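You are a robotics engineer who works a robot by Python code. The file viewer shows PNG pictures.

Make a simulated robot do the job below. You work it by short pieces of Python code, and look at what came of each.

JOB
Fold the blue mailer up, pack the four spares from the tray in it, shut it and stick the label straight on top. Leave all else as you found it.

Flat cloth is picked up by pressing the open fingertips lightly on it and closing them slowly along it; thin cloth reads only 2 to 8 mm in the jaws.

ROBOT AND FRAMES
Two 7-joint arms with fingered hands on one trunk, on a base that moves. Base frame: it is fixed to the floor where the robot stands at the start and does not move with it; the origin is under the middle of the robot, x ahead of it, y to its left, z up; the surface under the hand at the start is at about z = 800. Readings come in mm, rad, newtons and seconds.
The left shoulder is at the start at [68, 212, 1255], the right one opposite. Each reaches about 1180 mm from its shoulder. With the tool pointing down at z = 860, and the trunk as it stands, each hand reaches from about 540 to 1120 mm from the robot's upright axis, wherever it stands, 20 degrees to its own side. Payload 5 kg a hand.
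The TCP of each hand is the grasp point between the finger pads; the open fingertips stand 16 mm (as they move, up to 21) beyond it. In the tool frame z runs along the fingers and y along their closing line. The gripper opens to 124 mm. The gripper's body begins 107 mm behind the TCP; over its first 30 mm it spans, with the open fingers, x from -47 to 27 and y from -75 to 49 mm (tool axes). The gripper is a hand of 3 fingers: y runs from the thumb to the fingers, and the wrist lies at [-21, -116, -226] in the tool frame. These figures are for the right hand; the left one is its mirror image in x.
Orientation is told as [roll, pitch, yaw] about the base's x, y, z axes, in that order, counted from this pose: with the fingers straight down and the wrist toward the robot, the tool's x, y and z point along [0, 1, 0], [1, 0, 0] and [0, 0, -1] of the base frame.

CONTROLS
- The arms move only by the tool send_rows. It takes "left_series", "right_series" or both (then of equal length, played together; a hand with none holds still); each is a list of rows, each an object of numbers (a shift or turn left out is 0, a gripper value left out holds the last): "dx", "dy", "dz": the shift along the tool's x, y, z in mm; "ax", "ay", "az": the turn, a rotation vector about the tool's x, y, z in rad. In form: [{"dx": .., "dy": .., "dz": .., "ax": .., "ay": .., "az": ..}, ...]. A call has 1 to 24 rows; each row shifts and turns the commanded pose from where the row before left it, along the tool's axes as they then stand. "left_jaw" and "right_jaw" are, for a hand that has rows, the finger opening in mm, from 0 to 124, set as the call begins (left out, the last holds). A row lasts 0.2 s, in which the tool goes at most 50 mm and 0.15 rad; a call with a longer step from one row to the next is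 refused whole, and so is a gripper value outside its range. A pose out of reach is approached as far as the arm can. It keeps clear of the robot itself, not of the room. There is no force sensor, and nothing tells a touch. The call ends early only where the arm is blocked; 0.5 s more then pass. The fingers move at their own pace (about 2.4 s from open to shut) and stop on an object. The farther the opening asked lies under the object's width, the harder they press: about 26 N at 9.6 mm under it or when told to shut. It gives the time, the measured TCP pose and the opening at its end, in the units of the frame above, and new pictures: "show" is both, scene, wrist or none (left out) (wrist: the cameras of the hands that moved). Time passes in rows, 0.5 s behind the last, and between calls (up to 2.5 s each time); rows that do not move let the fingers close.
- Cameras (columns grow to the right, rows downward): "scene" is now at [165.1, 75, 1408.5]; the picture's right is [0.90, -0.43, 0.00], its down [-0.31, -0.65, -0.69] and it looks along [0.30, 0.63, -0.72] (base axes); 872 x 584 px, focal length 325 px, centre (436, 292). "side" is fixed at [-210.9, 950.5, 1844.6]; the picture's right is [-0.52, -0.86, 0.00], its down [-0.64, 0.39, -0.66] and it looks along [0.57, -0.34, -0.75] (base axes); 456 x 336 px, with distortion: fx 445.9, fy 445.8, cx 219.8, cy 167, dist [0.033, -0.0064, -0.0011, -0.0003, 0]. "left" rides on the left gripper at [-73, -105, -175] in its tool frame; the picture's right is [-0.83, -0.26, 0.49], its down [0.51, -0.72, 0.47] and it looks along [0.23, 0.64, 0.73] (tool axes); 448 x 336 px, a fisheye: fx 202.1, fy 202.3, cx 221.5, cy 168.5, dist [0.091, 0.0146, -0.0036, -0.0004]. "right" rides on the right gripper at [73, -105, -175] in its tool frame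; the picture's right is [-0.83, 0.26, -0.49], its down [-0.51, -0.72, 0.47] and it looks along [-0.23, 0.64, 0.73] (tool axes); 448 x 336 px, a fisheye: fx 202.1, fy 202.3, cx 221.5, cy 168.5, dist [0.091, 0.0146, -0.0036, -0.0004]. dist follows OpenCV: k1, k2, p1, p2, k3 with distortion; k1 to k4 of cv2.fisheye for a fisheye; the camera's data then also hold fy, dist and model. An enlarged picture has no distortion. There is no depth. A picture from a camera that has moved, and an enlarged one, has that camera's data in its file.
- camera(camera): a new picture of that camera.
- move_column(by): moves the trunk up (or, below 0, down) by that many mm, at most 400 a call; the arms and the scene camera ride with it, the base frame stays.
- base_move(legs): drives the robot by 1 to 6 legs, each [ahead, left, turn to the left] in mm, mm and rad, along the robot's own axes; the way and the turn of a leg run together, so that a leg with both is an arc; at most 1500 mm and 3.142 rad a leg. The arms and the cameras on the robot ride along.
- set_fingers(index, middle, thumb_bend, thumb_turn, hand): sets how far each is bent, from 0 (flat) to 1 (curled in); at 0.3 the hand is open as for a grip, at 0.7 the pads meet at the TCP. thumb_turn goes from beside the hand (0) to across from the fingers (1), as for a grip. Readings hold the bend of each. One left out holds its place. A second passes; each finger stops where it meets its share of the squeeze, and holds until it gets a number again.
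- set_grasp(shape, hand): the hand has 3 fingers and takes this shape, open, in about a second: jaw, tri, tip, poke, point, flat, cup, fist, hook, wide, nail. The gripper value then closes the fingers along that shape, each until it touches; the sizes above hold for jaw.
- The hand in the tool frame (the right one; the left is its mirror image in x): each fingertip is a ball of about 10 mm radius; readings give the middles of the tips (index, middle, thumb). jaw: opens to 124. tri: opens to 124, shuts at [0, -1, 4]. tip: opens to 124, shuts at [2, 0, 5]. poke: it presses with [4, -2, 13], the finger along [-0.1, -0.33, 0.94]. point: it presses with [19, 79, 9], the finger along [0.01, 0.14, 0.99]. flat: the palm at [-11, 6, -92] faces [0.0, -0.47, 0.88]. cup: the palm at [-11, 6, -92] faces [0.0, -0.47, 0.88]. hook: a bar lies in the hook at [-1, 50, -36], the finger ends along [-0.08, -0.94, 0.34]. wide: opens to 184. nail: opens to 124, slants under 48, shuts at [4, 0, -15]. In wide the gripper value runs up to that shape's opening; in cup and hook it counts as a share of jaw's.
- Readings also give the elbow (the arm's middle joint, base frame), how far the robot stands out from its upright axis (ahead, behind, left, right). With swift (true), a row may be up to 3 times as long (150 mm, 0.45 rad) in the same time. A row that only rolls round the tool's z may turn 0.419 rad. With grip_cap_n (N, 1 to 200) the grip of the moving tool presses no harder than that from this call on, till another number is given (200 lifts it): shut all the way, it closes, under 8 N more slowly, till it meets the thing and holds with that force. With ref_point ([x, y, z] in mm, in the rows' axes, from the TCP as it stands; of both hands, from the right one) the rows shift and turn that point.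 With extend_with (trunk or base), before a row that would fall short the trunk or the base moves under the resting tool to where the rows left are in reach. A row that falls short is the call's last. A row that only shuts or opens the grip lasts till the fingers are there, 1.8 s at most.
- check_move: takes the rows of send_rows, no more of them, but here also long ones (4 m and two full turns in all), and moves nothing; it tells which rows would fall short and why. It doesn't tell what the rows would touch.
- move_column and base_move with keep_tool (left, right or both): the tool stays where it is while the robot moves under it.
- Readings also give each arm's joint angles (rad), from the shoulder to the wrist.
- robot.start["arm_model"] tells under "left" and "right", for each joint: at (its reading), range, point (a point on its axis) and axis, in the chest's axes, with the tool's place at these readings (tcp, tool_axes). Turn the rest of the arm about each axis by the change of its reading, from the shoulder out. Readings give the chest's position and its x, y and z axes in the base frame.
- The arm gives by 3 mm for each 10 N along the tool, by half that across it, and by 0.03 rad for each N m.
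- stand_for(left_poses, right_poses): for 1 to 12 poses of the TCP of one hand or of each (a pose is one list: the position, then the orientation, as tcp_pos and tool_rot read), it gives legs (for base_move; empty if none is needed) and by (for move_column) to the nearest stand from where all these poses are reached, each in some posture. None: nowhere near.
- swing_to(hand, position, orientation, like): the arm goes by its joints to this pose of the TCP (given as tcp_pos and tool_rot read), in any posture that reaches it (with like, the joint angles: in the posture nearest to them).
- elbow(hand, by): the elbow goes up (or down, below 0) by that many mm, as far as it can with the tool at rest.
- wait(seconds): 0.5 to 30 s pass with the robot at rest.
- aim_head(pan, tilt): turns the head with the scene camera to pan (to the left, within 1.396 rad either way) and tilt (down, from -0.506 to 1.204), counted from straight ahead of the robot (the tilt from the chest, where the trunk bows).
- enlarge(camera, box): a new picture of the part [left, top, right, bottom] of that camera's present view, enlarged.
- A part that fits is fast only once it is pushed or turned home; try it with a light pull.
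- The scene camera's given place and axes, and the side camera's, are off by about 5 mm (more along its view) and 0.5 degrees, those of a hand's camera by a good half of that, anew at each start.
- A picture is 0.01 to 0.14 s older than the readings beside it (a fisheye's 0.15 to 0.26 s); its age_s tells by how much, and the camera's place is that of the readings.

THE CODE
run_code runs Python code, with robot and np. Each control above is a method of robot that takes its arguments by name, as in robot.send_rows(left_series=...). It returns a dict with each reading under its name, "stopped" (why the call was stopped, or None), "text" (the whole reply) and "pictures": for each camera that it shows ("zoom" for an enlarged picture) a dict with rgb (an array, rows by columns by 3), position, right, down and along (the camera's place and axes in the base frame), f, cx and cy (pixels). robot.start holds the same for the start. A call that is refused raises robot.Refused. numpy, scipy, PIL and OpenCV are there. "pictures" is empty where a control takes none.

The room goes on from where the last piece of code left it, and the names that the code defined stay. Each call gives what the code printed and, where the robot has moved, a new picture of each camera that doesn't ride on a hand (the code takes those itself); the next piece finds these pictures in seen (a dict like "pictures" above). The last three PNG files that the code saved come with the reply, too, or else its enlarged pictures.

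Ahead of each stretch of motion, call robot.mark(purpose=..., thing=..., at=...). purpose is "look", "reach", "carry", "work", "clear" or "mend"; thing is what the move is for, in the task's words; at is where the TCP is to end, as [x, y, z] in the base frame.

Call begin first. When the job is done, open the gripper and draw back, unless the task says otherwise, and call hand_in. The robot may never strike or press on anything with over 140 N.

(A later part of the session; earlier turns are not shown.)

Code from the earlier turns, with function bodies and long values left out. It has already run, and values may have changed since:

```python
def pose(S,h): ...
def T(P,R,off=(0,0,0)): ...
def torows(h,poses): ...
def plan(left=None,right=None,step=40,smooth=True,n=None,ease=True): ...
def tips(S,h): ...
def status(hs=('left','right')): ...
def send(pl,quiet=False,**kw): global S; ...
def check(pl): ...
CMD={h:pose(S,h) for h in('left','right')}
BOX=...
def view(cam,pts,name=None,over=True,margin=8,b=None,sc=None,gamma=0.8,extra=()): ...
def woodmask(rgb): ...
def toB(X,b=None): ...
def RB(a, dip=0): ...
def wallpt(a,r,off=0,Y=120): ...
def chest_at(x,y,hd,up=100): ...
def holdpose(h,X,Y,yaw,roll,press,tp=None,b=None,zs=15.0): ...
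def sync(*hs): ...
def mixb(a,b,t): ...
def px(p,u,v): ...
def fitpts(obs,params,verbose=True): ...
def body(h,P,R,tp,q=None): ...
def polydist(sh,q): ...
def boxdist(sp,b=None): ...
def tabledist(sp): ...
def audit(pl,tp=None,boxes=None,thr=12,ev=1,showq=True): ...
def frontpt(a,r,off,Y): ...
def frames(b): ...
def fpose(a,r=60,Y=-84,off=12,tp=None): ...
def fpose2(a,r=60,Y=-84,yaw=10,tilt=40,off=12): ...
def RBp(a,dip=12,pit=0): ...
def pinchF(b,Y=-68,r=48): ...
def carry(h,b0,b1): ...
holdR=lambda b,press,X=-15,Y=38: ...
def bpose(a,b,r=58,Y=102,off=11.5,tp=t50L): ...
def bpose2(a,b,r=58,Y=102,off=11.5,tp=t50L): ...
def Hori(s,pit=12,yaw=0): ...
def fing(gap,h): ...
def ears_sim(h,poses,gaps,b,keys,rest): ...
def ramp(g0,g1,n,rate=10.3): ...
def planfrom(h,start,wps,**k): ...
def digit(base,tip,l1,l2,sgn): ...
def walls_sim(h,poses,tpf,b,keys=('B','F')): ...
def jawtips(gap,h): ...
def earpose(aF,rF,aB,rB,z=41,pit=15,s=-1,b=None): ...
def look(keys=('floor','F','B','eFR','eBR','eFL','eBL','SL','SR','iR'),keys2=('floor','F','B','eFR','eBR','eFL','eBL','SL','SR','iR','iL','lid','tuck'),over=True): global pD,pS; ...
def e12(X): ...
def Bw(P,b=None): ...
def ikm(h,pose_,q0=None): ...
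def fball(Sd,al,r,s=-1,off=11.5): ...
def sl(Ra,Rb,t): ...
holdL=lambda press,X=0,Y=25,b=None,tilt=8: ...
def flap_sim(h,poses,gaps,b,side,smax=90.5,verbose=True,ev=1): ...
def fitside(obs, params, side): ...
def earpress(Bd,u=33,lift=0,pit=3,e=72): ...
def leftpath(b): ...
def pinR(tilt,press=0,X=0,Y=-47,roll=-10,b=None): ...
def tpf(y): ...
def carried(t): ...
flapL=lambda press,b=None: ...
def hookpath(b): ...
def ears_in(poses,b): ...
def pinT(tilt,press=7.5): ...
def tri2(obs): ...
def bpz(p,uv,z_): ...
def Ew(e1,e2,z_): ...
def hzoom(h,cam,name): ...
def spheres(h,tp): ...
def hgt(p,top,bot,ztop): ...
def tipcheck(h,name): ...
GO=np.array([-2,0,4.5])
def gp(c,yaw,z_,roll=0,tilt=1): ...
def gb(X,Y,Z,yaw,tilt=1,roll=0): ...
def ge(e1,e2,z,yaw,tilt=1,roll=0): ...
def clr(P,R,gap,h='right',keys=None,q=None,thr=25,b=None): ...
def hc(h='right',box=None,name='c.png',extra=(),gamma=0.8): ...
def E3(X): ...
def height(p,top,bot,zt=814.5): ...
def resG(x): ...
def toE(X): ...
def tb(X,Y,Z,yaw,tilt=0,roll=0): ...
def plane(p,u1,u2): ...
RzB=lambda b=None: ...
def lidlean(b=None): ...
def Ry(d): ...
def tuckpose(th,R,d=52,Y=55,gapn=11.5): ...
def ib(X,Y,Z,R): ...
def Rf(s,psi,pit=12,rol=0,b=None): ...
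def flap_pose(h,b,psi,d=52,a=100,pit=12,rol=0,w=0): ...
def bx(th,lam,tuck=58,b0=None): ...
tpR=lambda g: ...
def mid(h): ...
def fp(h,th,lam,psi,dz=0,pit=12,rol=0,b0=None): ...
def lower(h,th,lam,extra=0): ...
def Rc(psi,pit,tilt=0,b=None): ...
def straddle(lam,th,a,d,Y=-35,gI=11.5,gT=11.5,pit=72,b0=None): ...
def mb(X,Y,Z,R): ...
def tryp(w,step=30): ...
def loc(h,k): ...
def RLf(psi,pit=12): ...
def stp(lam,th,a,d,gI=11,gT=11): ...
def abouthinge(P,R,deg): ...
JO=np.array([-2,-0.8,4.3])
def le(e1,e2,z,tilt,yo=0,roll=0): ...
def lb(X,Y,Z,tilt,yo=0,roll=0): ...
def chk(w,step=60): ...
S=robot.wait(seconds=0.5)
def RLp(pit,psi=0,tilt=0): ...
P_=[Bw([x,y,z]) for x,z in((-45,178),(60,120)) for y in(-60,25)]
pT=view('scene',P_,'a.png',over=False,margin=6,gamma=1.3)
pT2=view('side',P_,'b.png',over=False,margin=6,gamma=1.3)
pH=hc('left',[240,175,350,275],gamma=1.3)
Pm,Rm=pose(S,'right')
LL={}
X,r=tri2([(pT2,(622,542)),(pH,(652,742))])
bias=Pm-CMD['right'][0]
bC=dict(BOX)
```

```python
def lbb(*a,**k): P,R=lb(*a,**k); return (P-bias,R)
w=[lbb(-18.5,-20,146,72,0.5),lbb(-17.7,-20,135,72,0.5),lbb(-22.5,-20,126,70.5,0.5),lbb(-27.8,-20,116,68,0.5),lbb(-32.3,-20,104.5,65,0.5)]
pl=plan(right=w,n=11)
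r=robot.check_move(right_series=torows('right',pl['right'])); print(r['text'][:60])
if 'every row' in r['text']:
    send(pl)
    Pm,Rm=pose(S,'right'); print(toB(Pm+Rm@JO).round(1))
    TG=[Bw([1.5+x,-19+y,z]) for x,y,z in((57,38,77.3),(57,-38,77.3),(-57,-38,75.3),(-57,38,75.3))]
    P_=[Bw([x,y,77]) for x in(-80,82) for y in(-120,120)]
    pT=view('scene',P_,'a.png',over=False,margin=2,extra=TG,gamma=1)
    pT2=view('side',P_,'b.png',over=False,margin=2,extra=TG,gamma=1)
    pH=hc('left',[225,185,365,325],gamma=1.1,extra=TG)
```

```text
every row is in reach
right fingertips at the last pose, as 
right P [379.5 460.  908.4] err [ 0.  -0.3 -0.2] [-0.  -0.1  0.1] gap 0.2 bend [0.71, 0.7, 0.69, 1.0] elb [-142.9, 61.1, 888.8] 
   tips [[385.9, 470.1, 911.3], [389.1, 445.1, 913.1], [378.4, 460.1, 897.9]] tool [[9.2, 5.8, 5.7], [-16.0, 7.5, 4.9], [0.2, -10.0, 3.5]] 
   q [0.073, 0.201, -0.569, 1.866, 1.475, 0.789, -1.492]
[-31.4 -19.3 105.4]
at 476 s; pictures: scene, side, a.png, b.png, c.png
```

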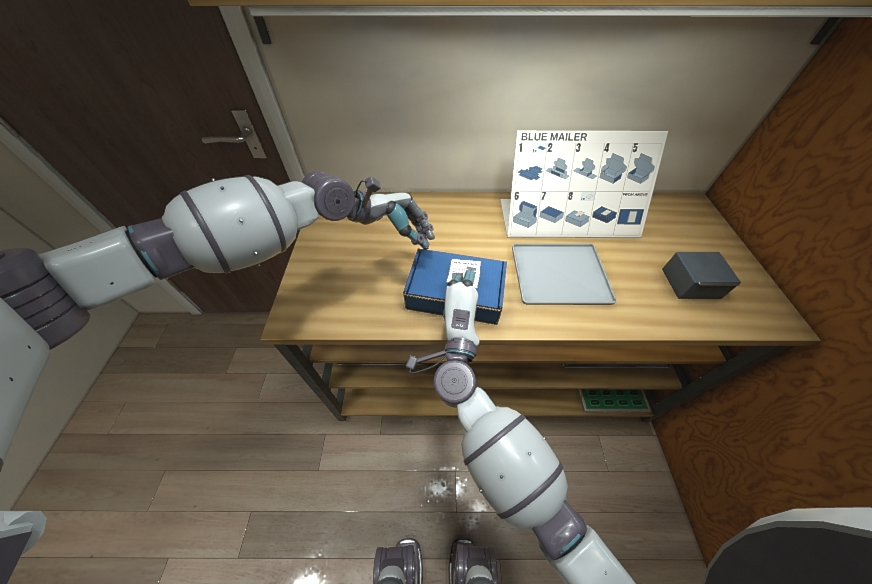

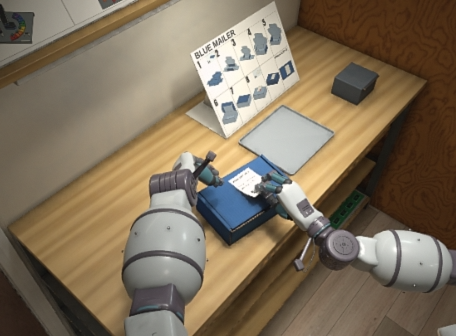

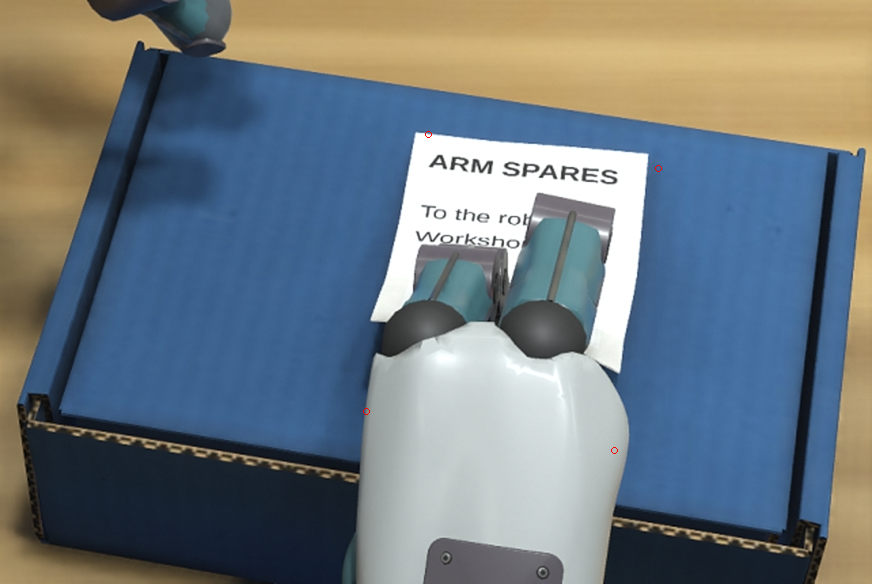

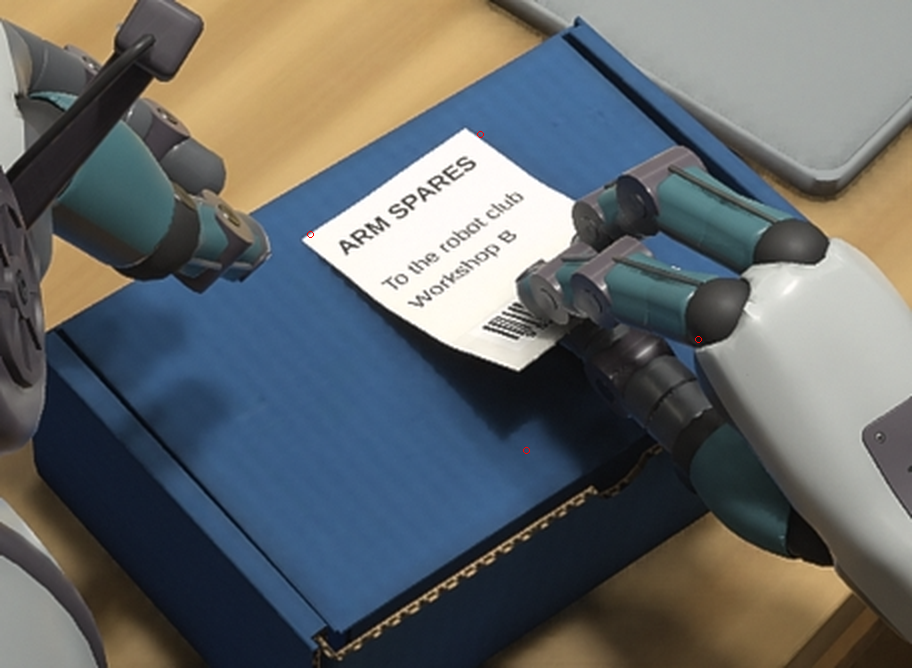

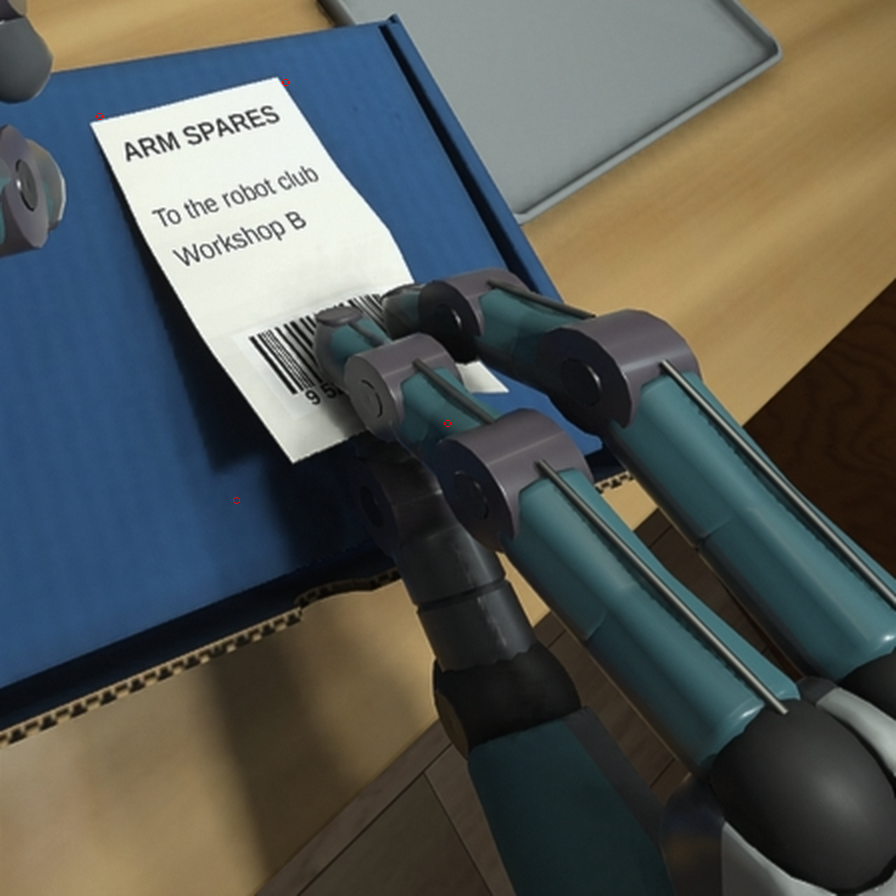

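```python
for n_,o_ in(('farL',[(pT,(416,132)),(pT2,(302,238)),(pH,(90,124))]),('farR',[(pT,(649,153)),(pT2,(466,128)),(pH,(277,77))]),('nearL',[(pT,(370,320)),(pT2,(521,371)),(pH,(293,463))]),('nearR',[(pT,(620,374)),(pH,(508,392))]),
  ('lidBR',[(pT,(829,153)),(pT2,(566,36)),(pH,(379,27))]),('lidBL',[(pT,(169,54)),(pT2,(64,331))]),('lidFL',[(pT,(62,411)),(pT2,(337,630))])):
    X,r=tri2(o_); X2,r2=tri2(o_[:2]); LL[n_]=X2; print(n_,toB(X).round(1),round(r,1),'first two',toB(X2).round(1),round(r2,1))
for p,uvs in((pT,((416,132),(649,153),(169,54),(829,153))),(pT2,((302,238),(466,128),(64,331),(566,36)))):
    C=np.array([toB(bpz(p,uv,878)) for uv in uvs]); print('label far edge',np.degrees(np.arctan2(-(C[0]-C[1])[0],(C[0]-C[1])[1])).round(2),'lid back edge',np.degrees(np.arctan2(-(C[2]-C[3])[0],(C[2]-C[3])[1])).round(2),C[:,:2].round(1).tolist())
```

```text
farL [56.9 23.5 79.1] 1.2 first two [58.3 23.  78.3] 0.3
farR [ 60.7 -52.7  80.9] 1.0 first two [ 61.8 -53.1  80.3] 0.0
nearL [-50.3  19.8 113.3] 0.2 first two [-50.2  19.8 113. ] 0.0
nearR [-52.  -54.8 108.4] 0.1 first two [-52.  -54.8 108.4] 0.1
lidBR [  74.5 -110.6   78.4] 1.2 first two [  74.5 -110.8   79.3] 0.1
lidBL [ 76.3 110.9  77.7] 0.6 first two [ 76.3 110.9  77.7] 0.6
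lidFL [-71.1 110.7  71.9] 0.3 first two [-71.1 110.7  71.9] 0.3
label far edge 4.39 lid back edge -0.31 [[58.6, 23.2], [64.4, -53.1], [77.2, 110.8], [76.0, -110.9]]
label far edge 3.37 lid back edge 0.02 [[59.2, 22.4], [63.7, -54.9], [75.8, 111.1], [75.8, -112.1]]
at 476 s; pictures: none, as the robot has not moved
```

```python
a=lbb(-33.3,-20,104.5,65,-2.3)
pl=plan(right=[a],n=2); send(pl)
pT=view('scene',P_,'a.png',over=False,margin=2,extra=TG,gamma=1)
pT2=view('side',P_,'b.png',over=False,margin=2,extra=TG,gamma=1)
pH=hc('left',[225,185,365,325],gamma=1.1,extra=TG)
```

```text
right P [378.6 458.4 908.8] err [ 0.1 -1.9  0.2] [ 0.1 -0.1  0.1] gap 0.2 bend [0.71, 0.7, 0.69, 1.0] elb [-131.8, 57.7, 891.3] 
   tips [[385.5, 468.2, 911.7], [387.4, 443.0, 913.5], [377.5, 458.5, 898.3]] tool [[9.2, 5.8, 5.7], [-16.0, 7.5, 4.9], [0.2, -10.0, 3.5]] 
   q [0.103, 0.215, -0.618, 1.855, 1.503, 0.885, -1.518]
at 477 s; pictures: scene, side, a.png, b.png, c.png
```

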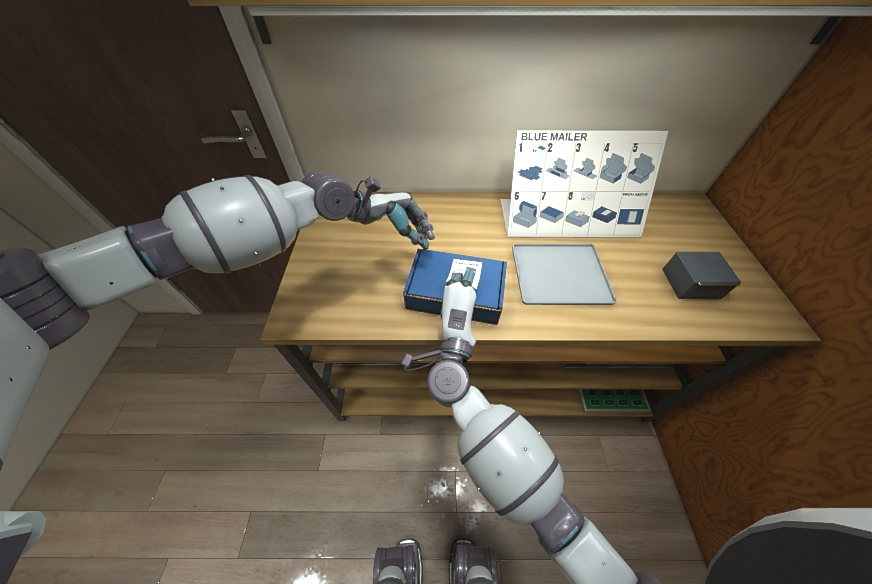

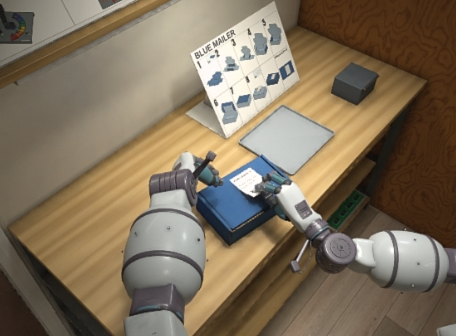

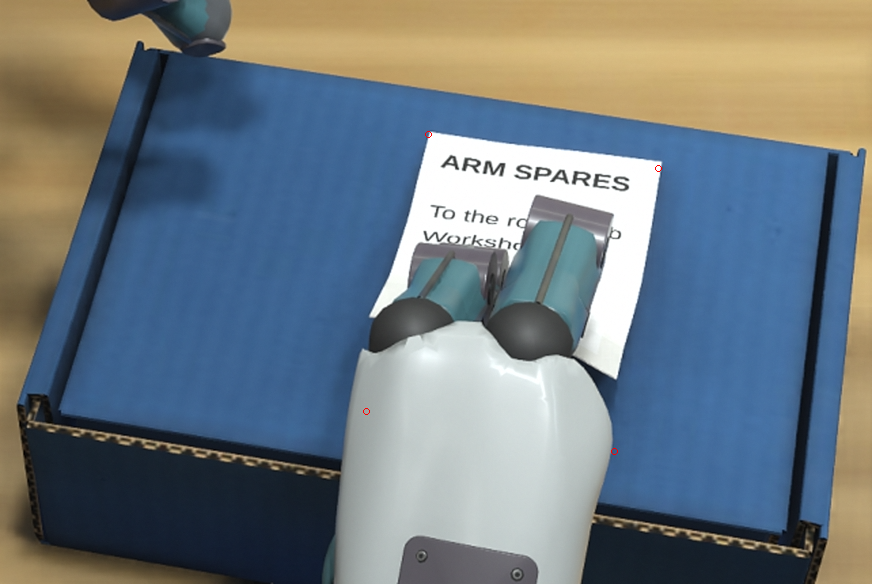

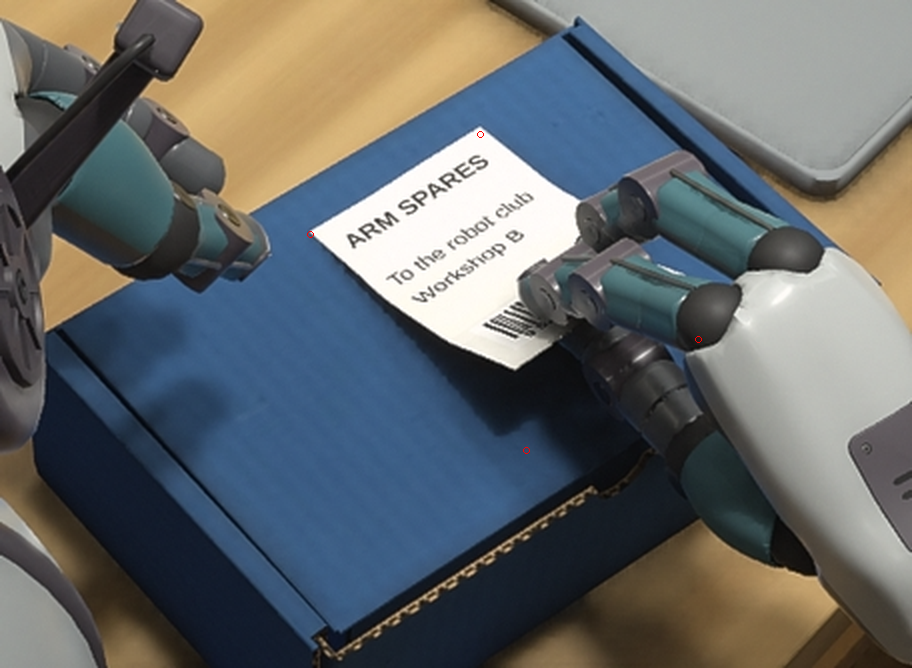

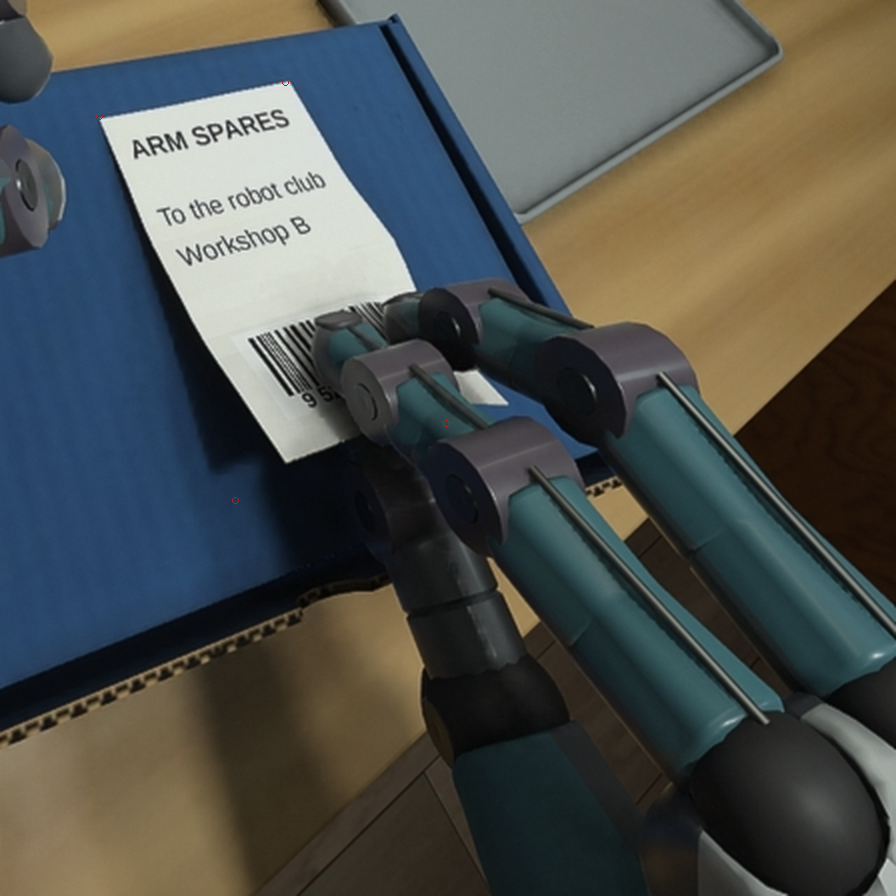

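```python
def give(h,R,off,f):
    # expected give of the tool point under an upward force f
    wr=np.array([21 if h=='left' else -21,-116,-226.]); r=R@(np.array(off)-wr)/1000; F=np.array([0,0,f]); return np.cross(0.03*np.cross(r,F),r)*1000+np.array([0,0,0.25*f])
LO=np.array(S['left_fingertips'][1]); RP=RLp(70,0,-12)
bL=pose(S,'left')[0]-CMD['left'][0]
gv=give('left',RP,LO,6); print(gv,bL)
cP=Bw([44,-19,86.3])
wl=[T(Bw([44,30,122]),sl(CMD['left'][1],RP,0.7),LO),T(Bw([44,-17,102])-bL,RP,LO),T(cP+[0,0,2]-bL,RP,LO)]
pL=plan(left=wl,step=22)['left']+[T(cP-bL-gv*t,RP,LO) for t in(0.4,0.8,1,1,1)]
audit({'left':pL},thr=6,showq=False); check({'left':pL})
P,R=pL[-4]; print(toB(P+np.array(S['left_fingertips'])@R.T).round(1))
```

```text
[ 3.88 -3.2   4.01] [ 0.3  -0.1   0.75]
3 hands 34 thumb/index
4 hands 27 thumb/index
5 hands 25 thumb/middle
6 hands 23 thumb/middle; l lid 1 middle
7 hands 21 thumb/middle; l lid -2 middle
8 hands 20 thumb/index; l lid -4 middle
9 hands 19 thumb/index; l lid -5 middle
10 hands 19 thumb/index; l lid -5 middle
11 hands 19 thumb/index; l lid -5 middle
12 rows: every row is in reach
left fingertips at the last pose, as now bent (base frame): [[458.0, 449.0, 889.0], [455.0, 471.0, 881.0], [430.0, 455.0, 893.0]]
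[[ 42.3 -38.7  90. ]
 [ 40.9 -16.   82.3]
 [ 15.  -29.2  94.1]]
at 477 s; pictures: scene, side
```

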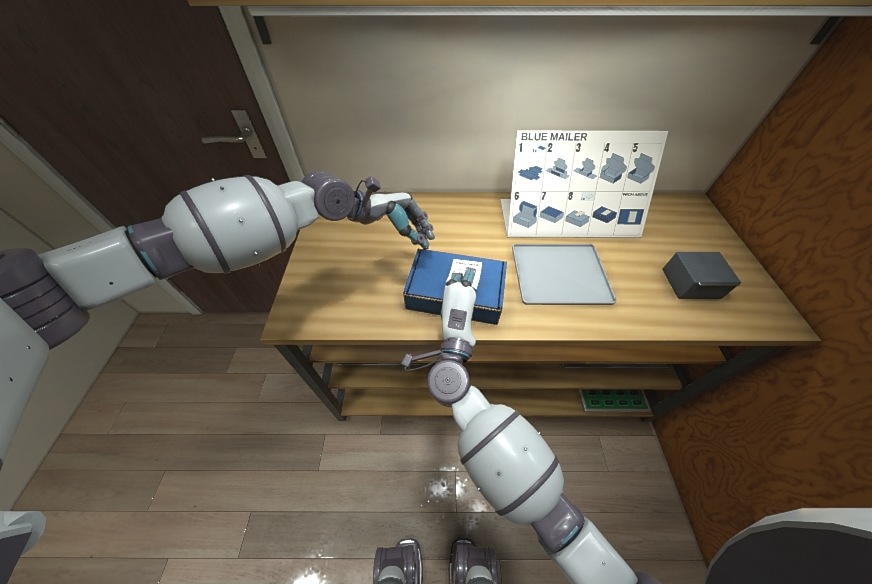

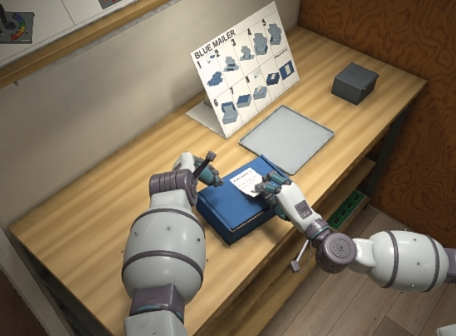

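```python
robot.mark(purpose='work',thing='label',at=[float(x) for x in pL[-1][0]])
send({'left':pL})
print(toB(tips(S,'left')).round(1))
pT=view('scene',P_,'a.png',over=False,margin=2,extra=TG,gamma=1)
pT2=view('side',P_,'b.png',over=False,margin=2,extra=TG,gamma=1)
pH=hc('left',[130,130,330,330],gamma=1.1,extra=TG)
```

```text
left P [446.4 456.3 898.8] err [ 2.  -1.3  4.6] [ 0.  -0.5  0.1] gap 8.2 bend [0.68, 0.7, 0.68, 1.0] elb [50.4, 852.3, 1197.9] 
   tips [[460.0, 447.1, 894.4], [454.0, 470.5, 887.4], [431.7, 453.3, 898.3]] tool [[-9.5, 13.1, 5.4], [15.6, 11.3, 4.2], [0.0, -14.5, 3.7]] 
   q [1.365, 0.489, -1.562, 1.625, 0.956, -0.929, 1.22]
[[ 43.5 -39.5  93.9]
 [ 40.2 -15.5  86.9]
 [ 16.1 -30.   97.8]]
at 480 s; pictures: scene, side, a.png, b.png, c.png
```

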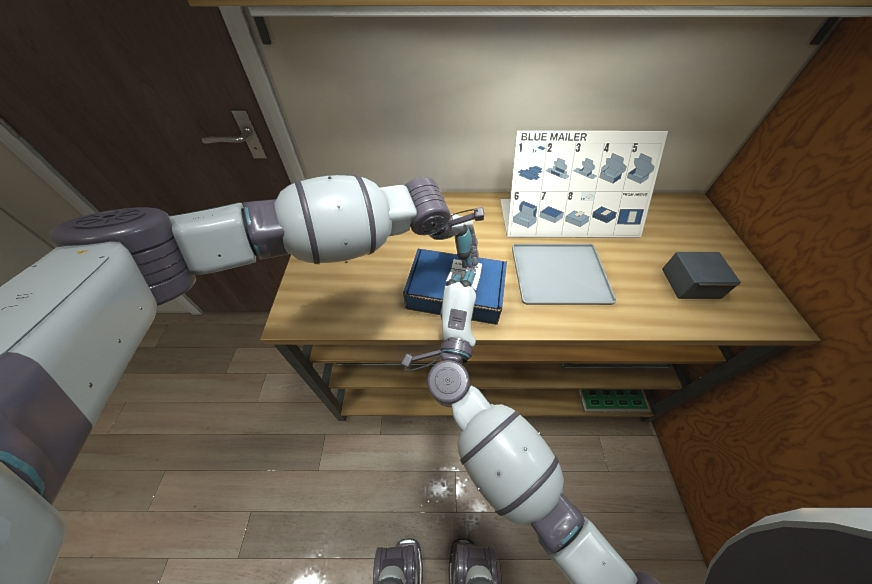

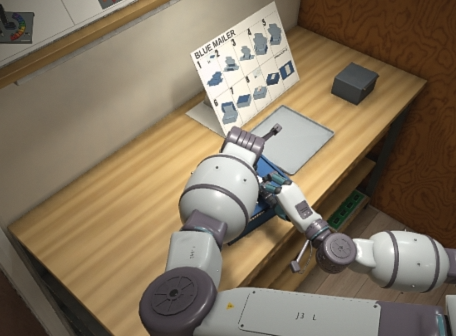

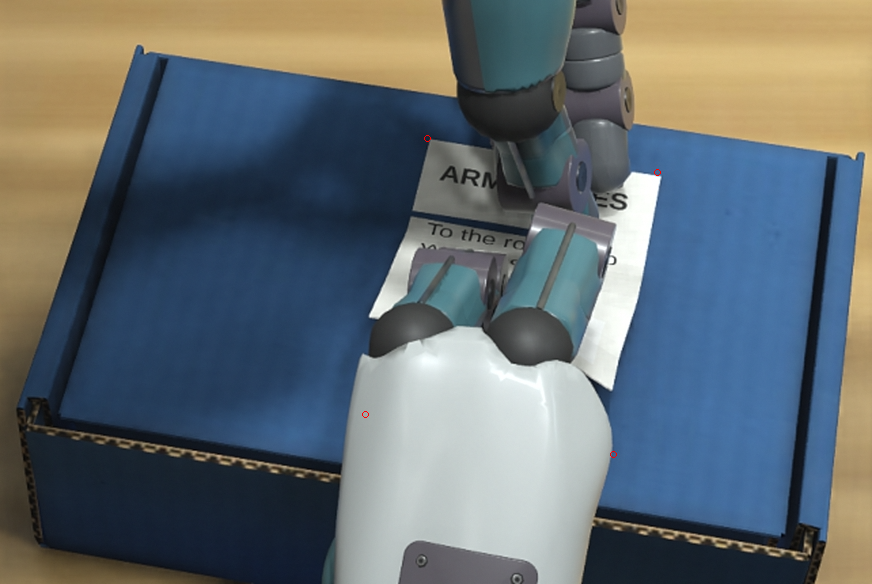

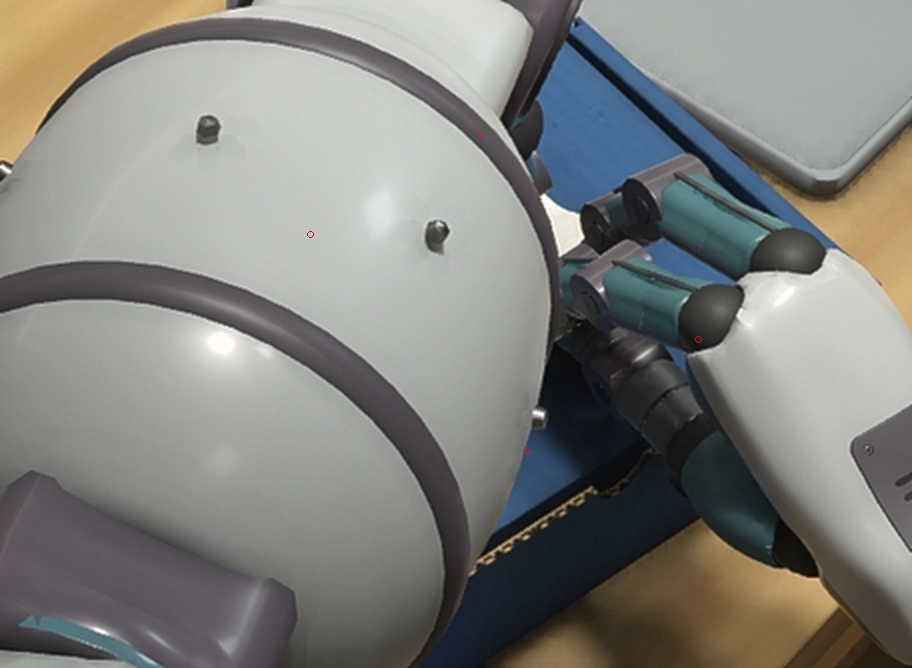

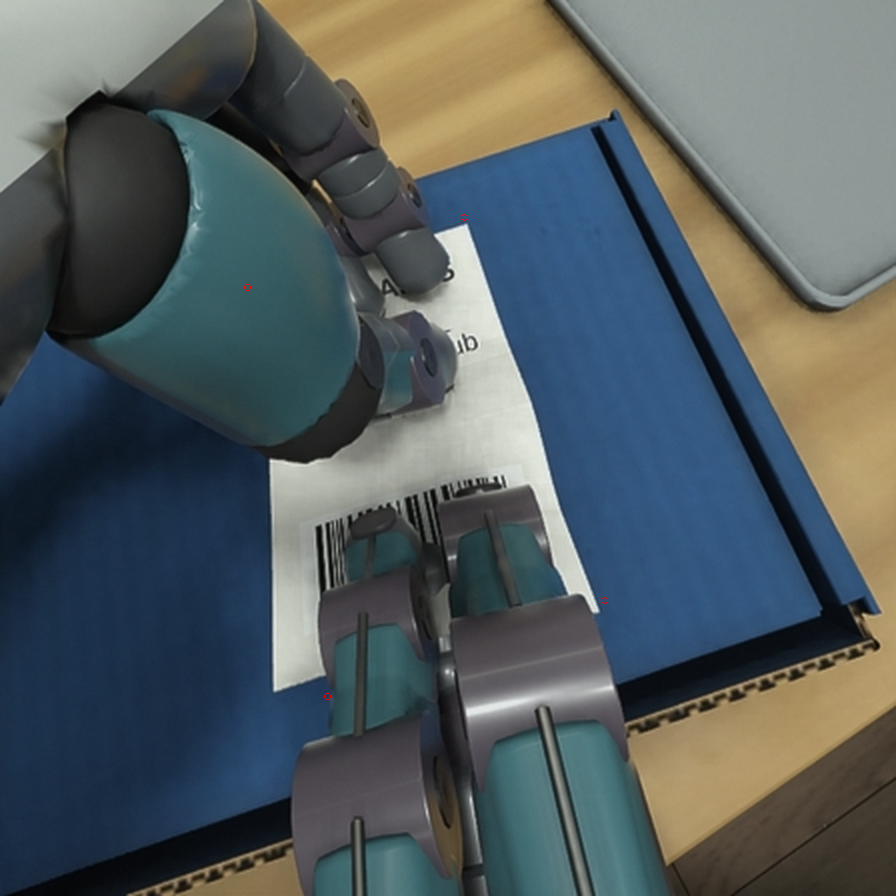

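```python
import inspect
print(TG, LO)
status()
```

```text
[array([468.23, 506.87, 877.8 ]), array([476.96, 431.37, 877.8 ]), array([363.72, 418.27, 875.8 ]), array([354.98, 493.77, 875.8 ])] [14.5 13.3  4.9]
left P [446.4 456.3 898.8] err [ 2.  -1.3  4.6] [ 0.  -0.5  0.1] gap 8.2 bend [0.68, 0.7, 0.68, 1.0] elb [50.4, 852.3, 1197.9] 
   tips [[460.0, 447.1, 894.4], [454.0, 470.5, 887.4], [431.7, 453.3, 898.3]] tool [[-9.5, 13.1, 5.4], [15.6, 11.3, 4.2], [0.0, -14.5, 3.7]] 
   q [1.365, 0.489, -1.562, 1.625, 0.956, -0.929, 1.22]
right P [378.1 458.  908.7] err [-0.4 -2.3  0.1] [ 0.1 -0.1  0. ] gap 0.2 bend [0.71, 0.71, 0.7, 1.0] elb [-131.8, 57.7, 891.3] 
   tips [[385.0, 467.7, 911.6], [386.1, 442.2, 912.6], [375.9, 458.9, 897.5]] tool [[9.2, 5.8, 5.7], [-16.4, 6.4, 4.5], [1.0, -11.1, 2.8]] 
   q [0.103, 0.215, -0.618, 1.854, 1.503, 0.885, -1.517]
at 480 s; pictures: none, as the robot has not moved
```

```python
p1=view('scene',P_,'a.png',over=False,extra=TG)
p2=hc('left',None,'b.png',extra=TG)
p3=hc('right',None,'c.png',extra=TG)
print(toB(tips(S,'right')).round(1),toB(tips(S,'left')).round(1),JO,GO,bias)
```

```text
[[-28.7 -10.3 111.1]
 [-30.5 -35.8 112.1]
 [-38.7 -18.1  97. ]] [[ 43.5 -39.5  93.9]
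 [ 40.2 -15.5  86.9]
 [ 16.1 -30.   97.8]] [-2.  -0.8  4.3] [-2.   0.   4.5] [-0.72 -1.04 -1.09]
at 480 s; pictures: a.png, b.png, c.png
```

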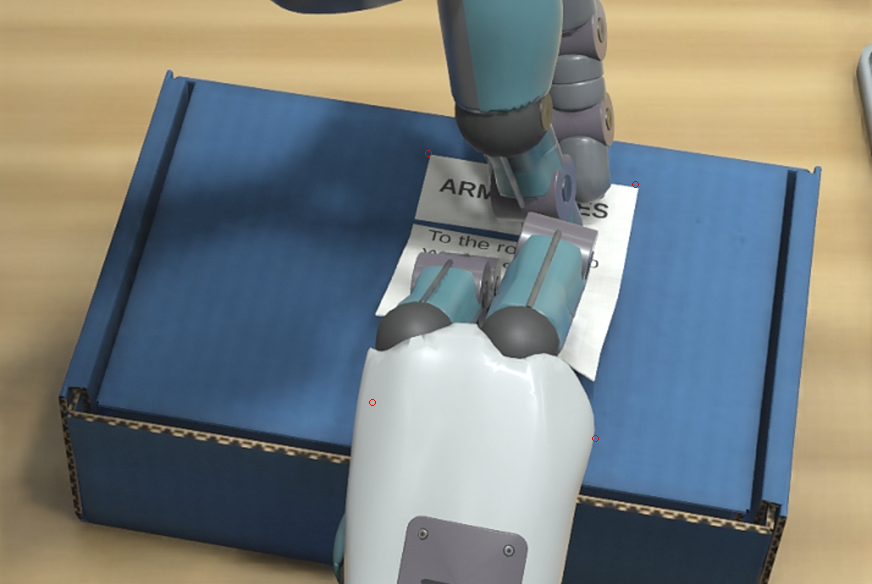

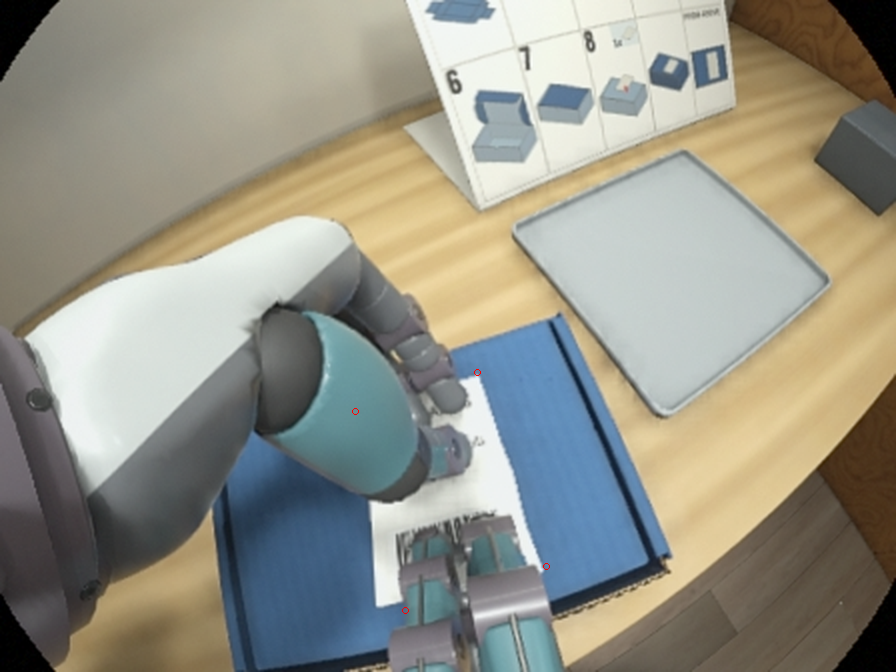

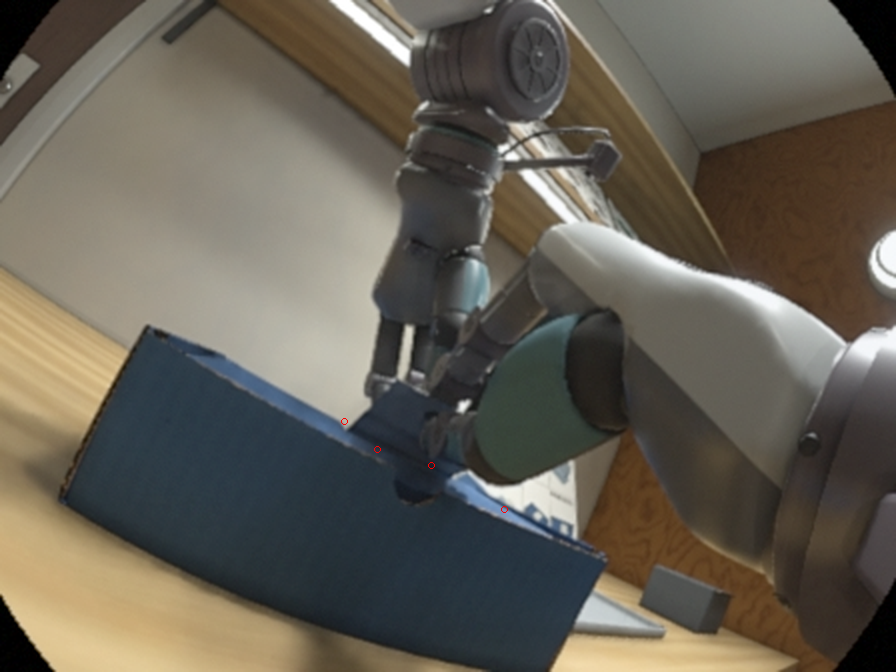

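```python
p1=view('scene',[Bw([50,30,77]),Bw([0,30,77]),Bw([50,-65,77]),Bw([-20,-65,100])],'a.png',over=False,margin=2)
p2=hc('left',[165,170,290,320],'b.png')
p3=hc('right',[150,170,270,270],'c.png',gamma=0.55)
```

```text
at 480 s; pictures: a.png, b.png, c.png
```

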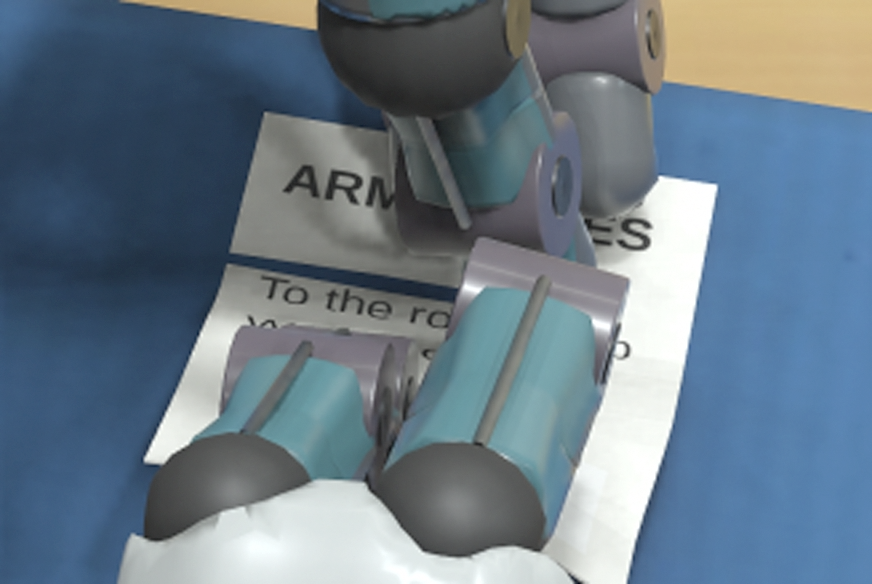

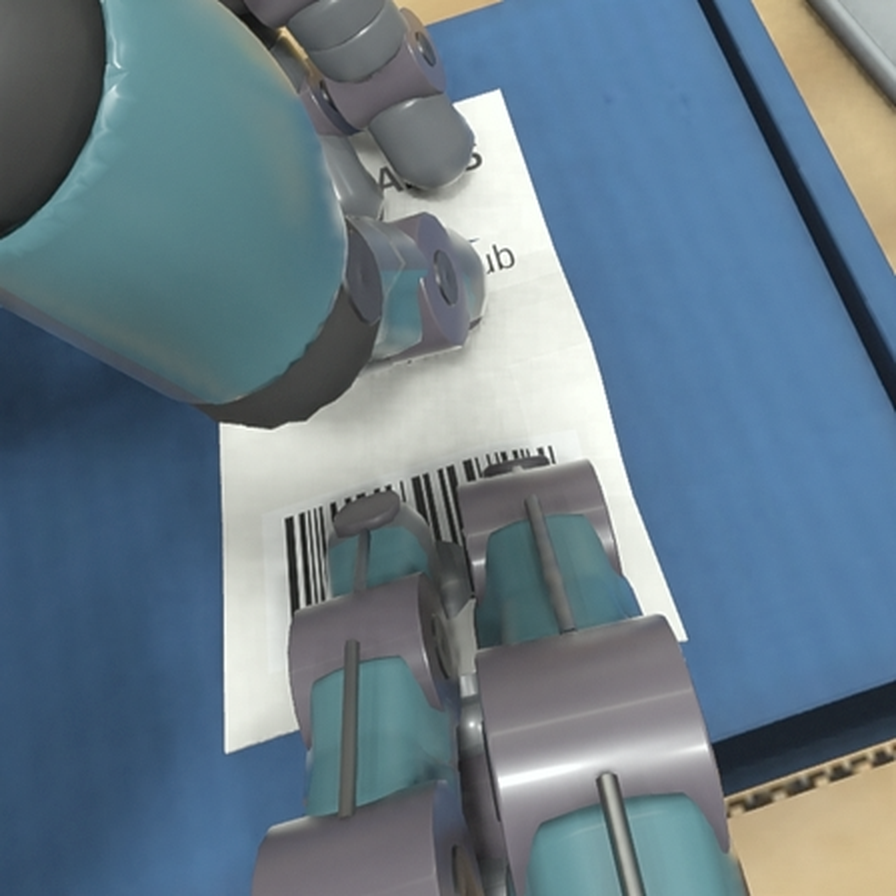

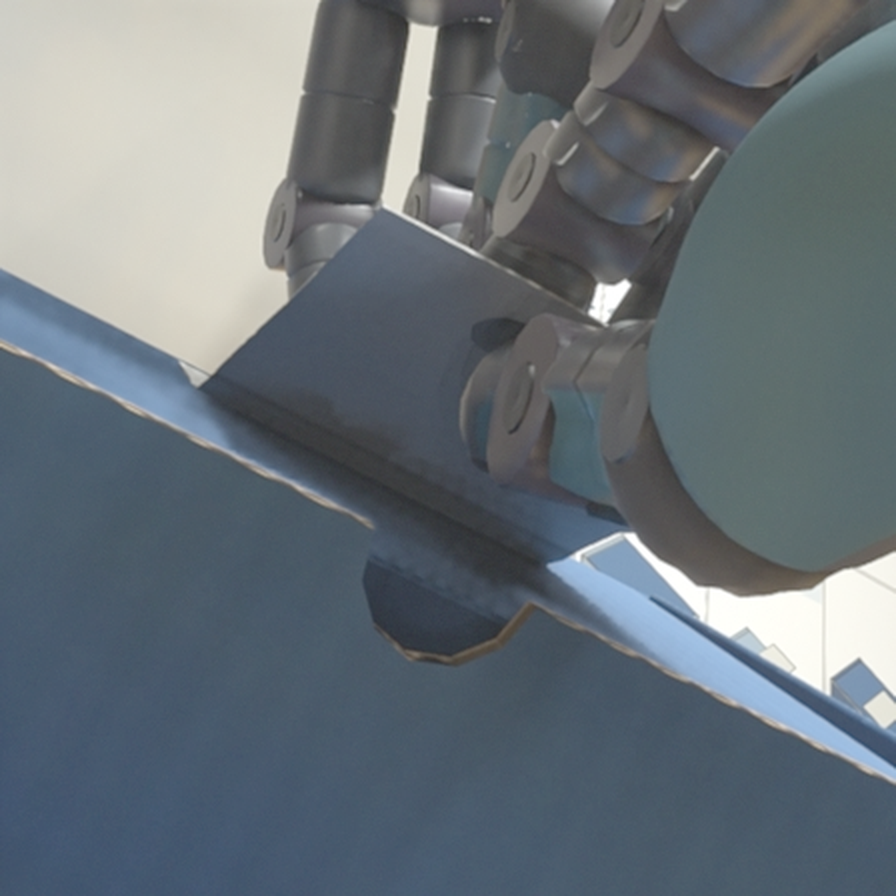

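```python
P0,R_=CMD['right']
zt=R_[:,2]
w=[(P0-zt*22+[0,0,1.0],R_),(P0-zt*48+[0,0,3],R_)]
pl=plan(right=w,step=12)
pl['right']=[CMD['right']]*2+pl['right']
tp={'right':jawtips(10,'right')}
audit(pl,tp,thr=8); check(pl)
```

```text
0 hands 14 thumb/index; r F 5 thumb; r lid 7 thumb
1 hands 14 thumb/index; r F 5 thumb; r lid 7 thumb
2 hands 18 thumb/index; r F 7 thumb
3 hands 25 thumb/index
4 hands 32 thumb/index
right q end [ 0.03  0.21 -0.64  1.96  1.5   0.9  -1.59] min margin 0.55 j 4 elb [-161.   49.  895.]
7 rows: every row is in reach
right fingertips at the last pose, as now bent (base frame): [[342.0, 466.0, 935.0], [344.0, 441.0, 935.0], [334.0, 458.0, 922.0]]
at 480 s; pictures: scene, side
```

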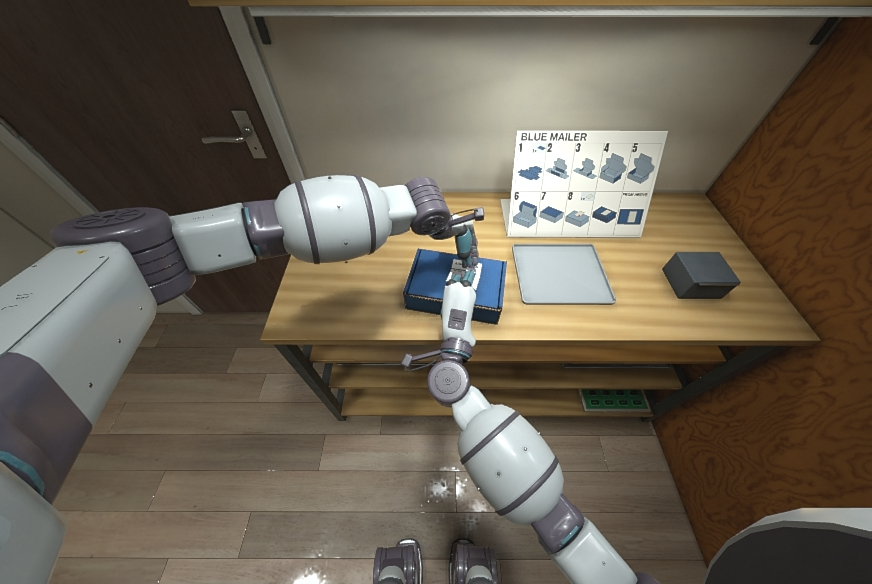

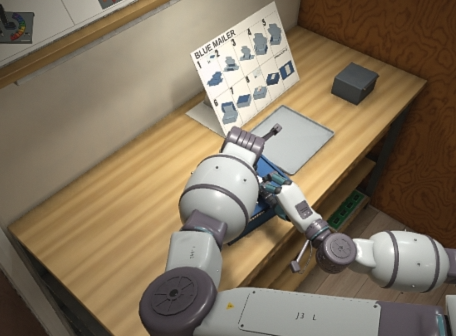

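```python
robot.mark(purpose='clear',thing='label',at=w[-1][0].round().tolist())
send(pl,right_jaw=10)
p1=view('scene',P_,'a.png',over=False,extra=TG)
p2=hc('left',[165,170,290,320],'b.png',extra=TG)
p3=hc('right',[130,150,290,290],'c.png',gamma=0.55)
```

```text
right P [335.3 455.5 932.1] err [ 0.1 -1.6  0.2] [ 0.1 -0.1 -0. ] gap 10.1 bend [0.67, 0.67, 0.67, 1.0] elb [-160.9, 49.6, 894.4] 
   tips [[345.4, 466.0, 943.3], [347.1, 440.1, 942.6], [332.2, 454.8, 914.7]] tool [[9.7, 14.7, 5.2], [-16.2, 14.0, 5.2], [-0.5, -17.1, 4.4]] 
   q [0.033, 0.216, -0.639, 1.96, 1.496, 0.901, -1.583]
at 483 s; pictures: scene, side, a.png, b.png, c.png
```

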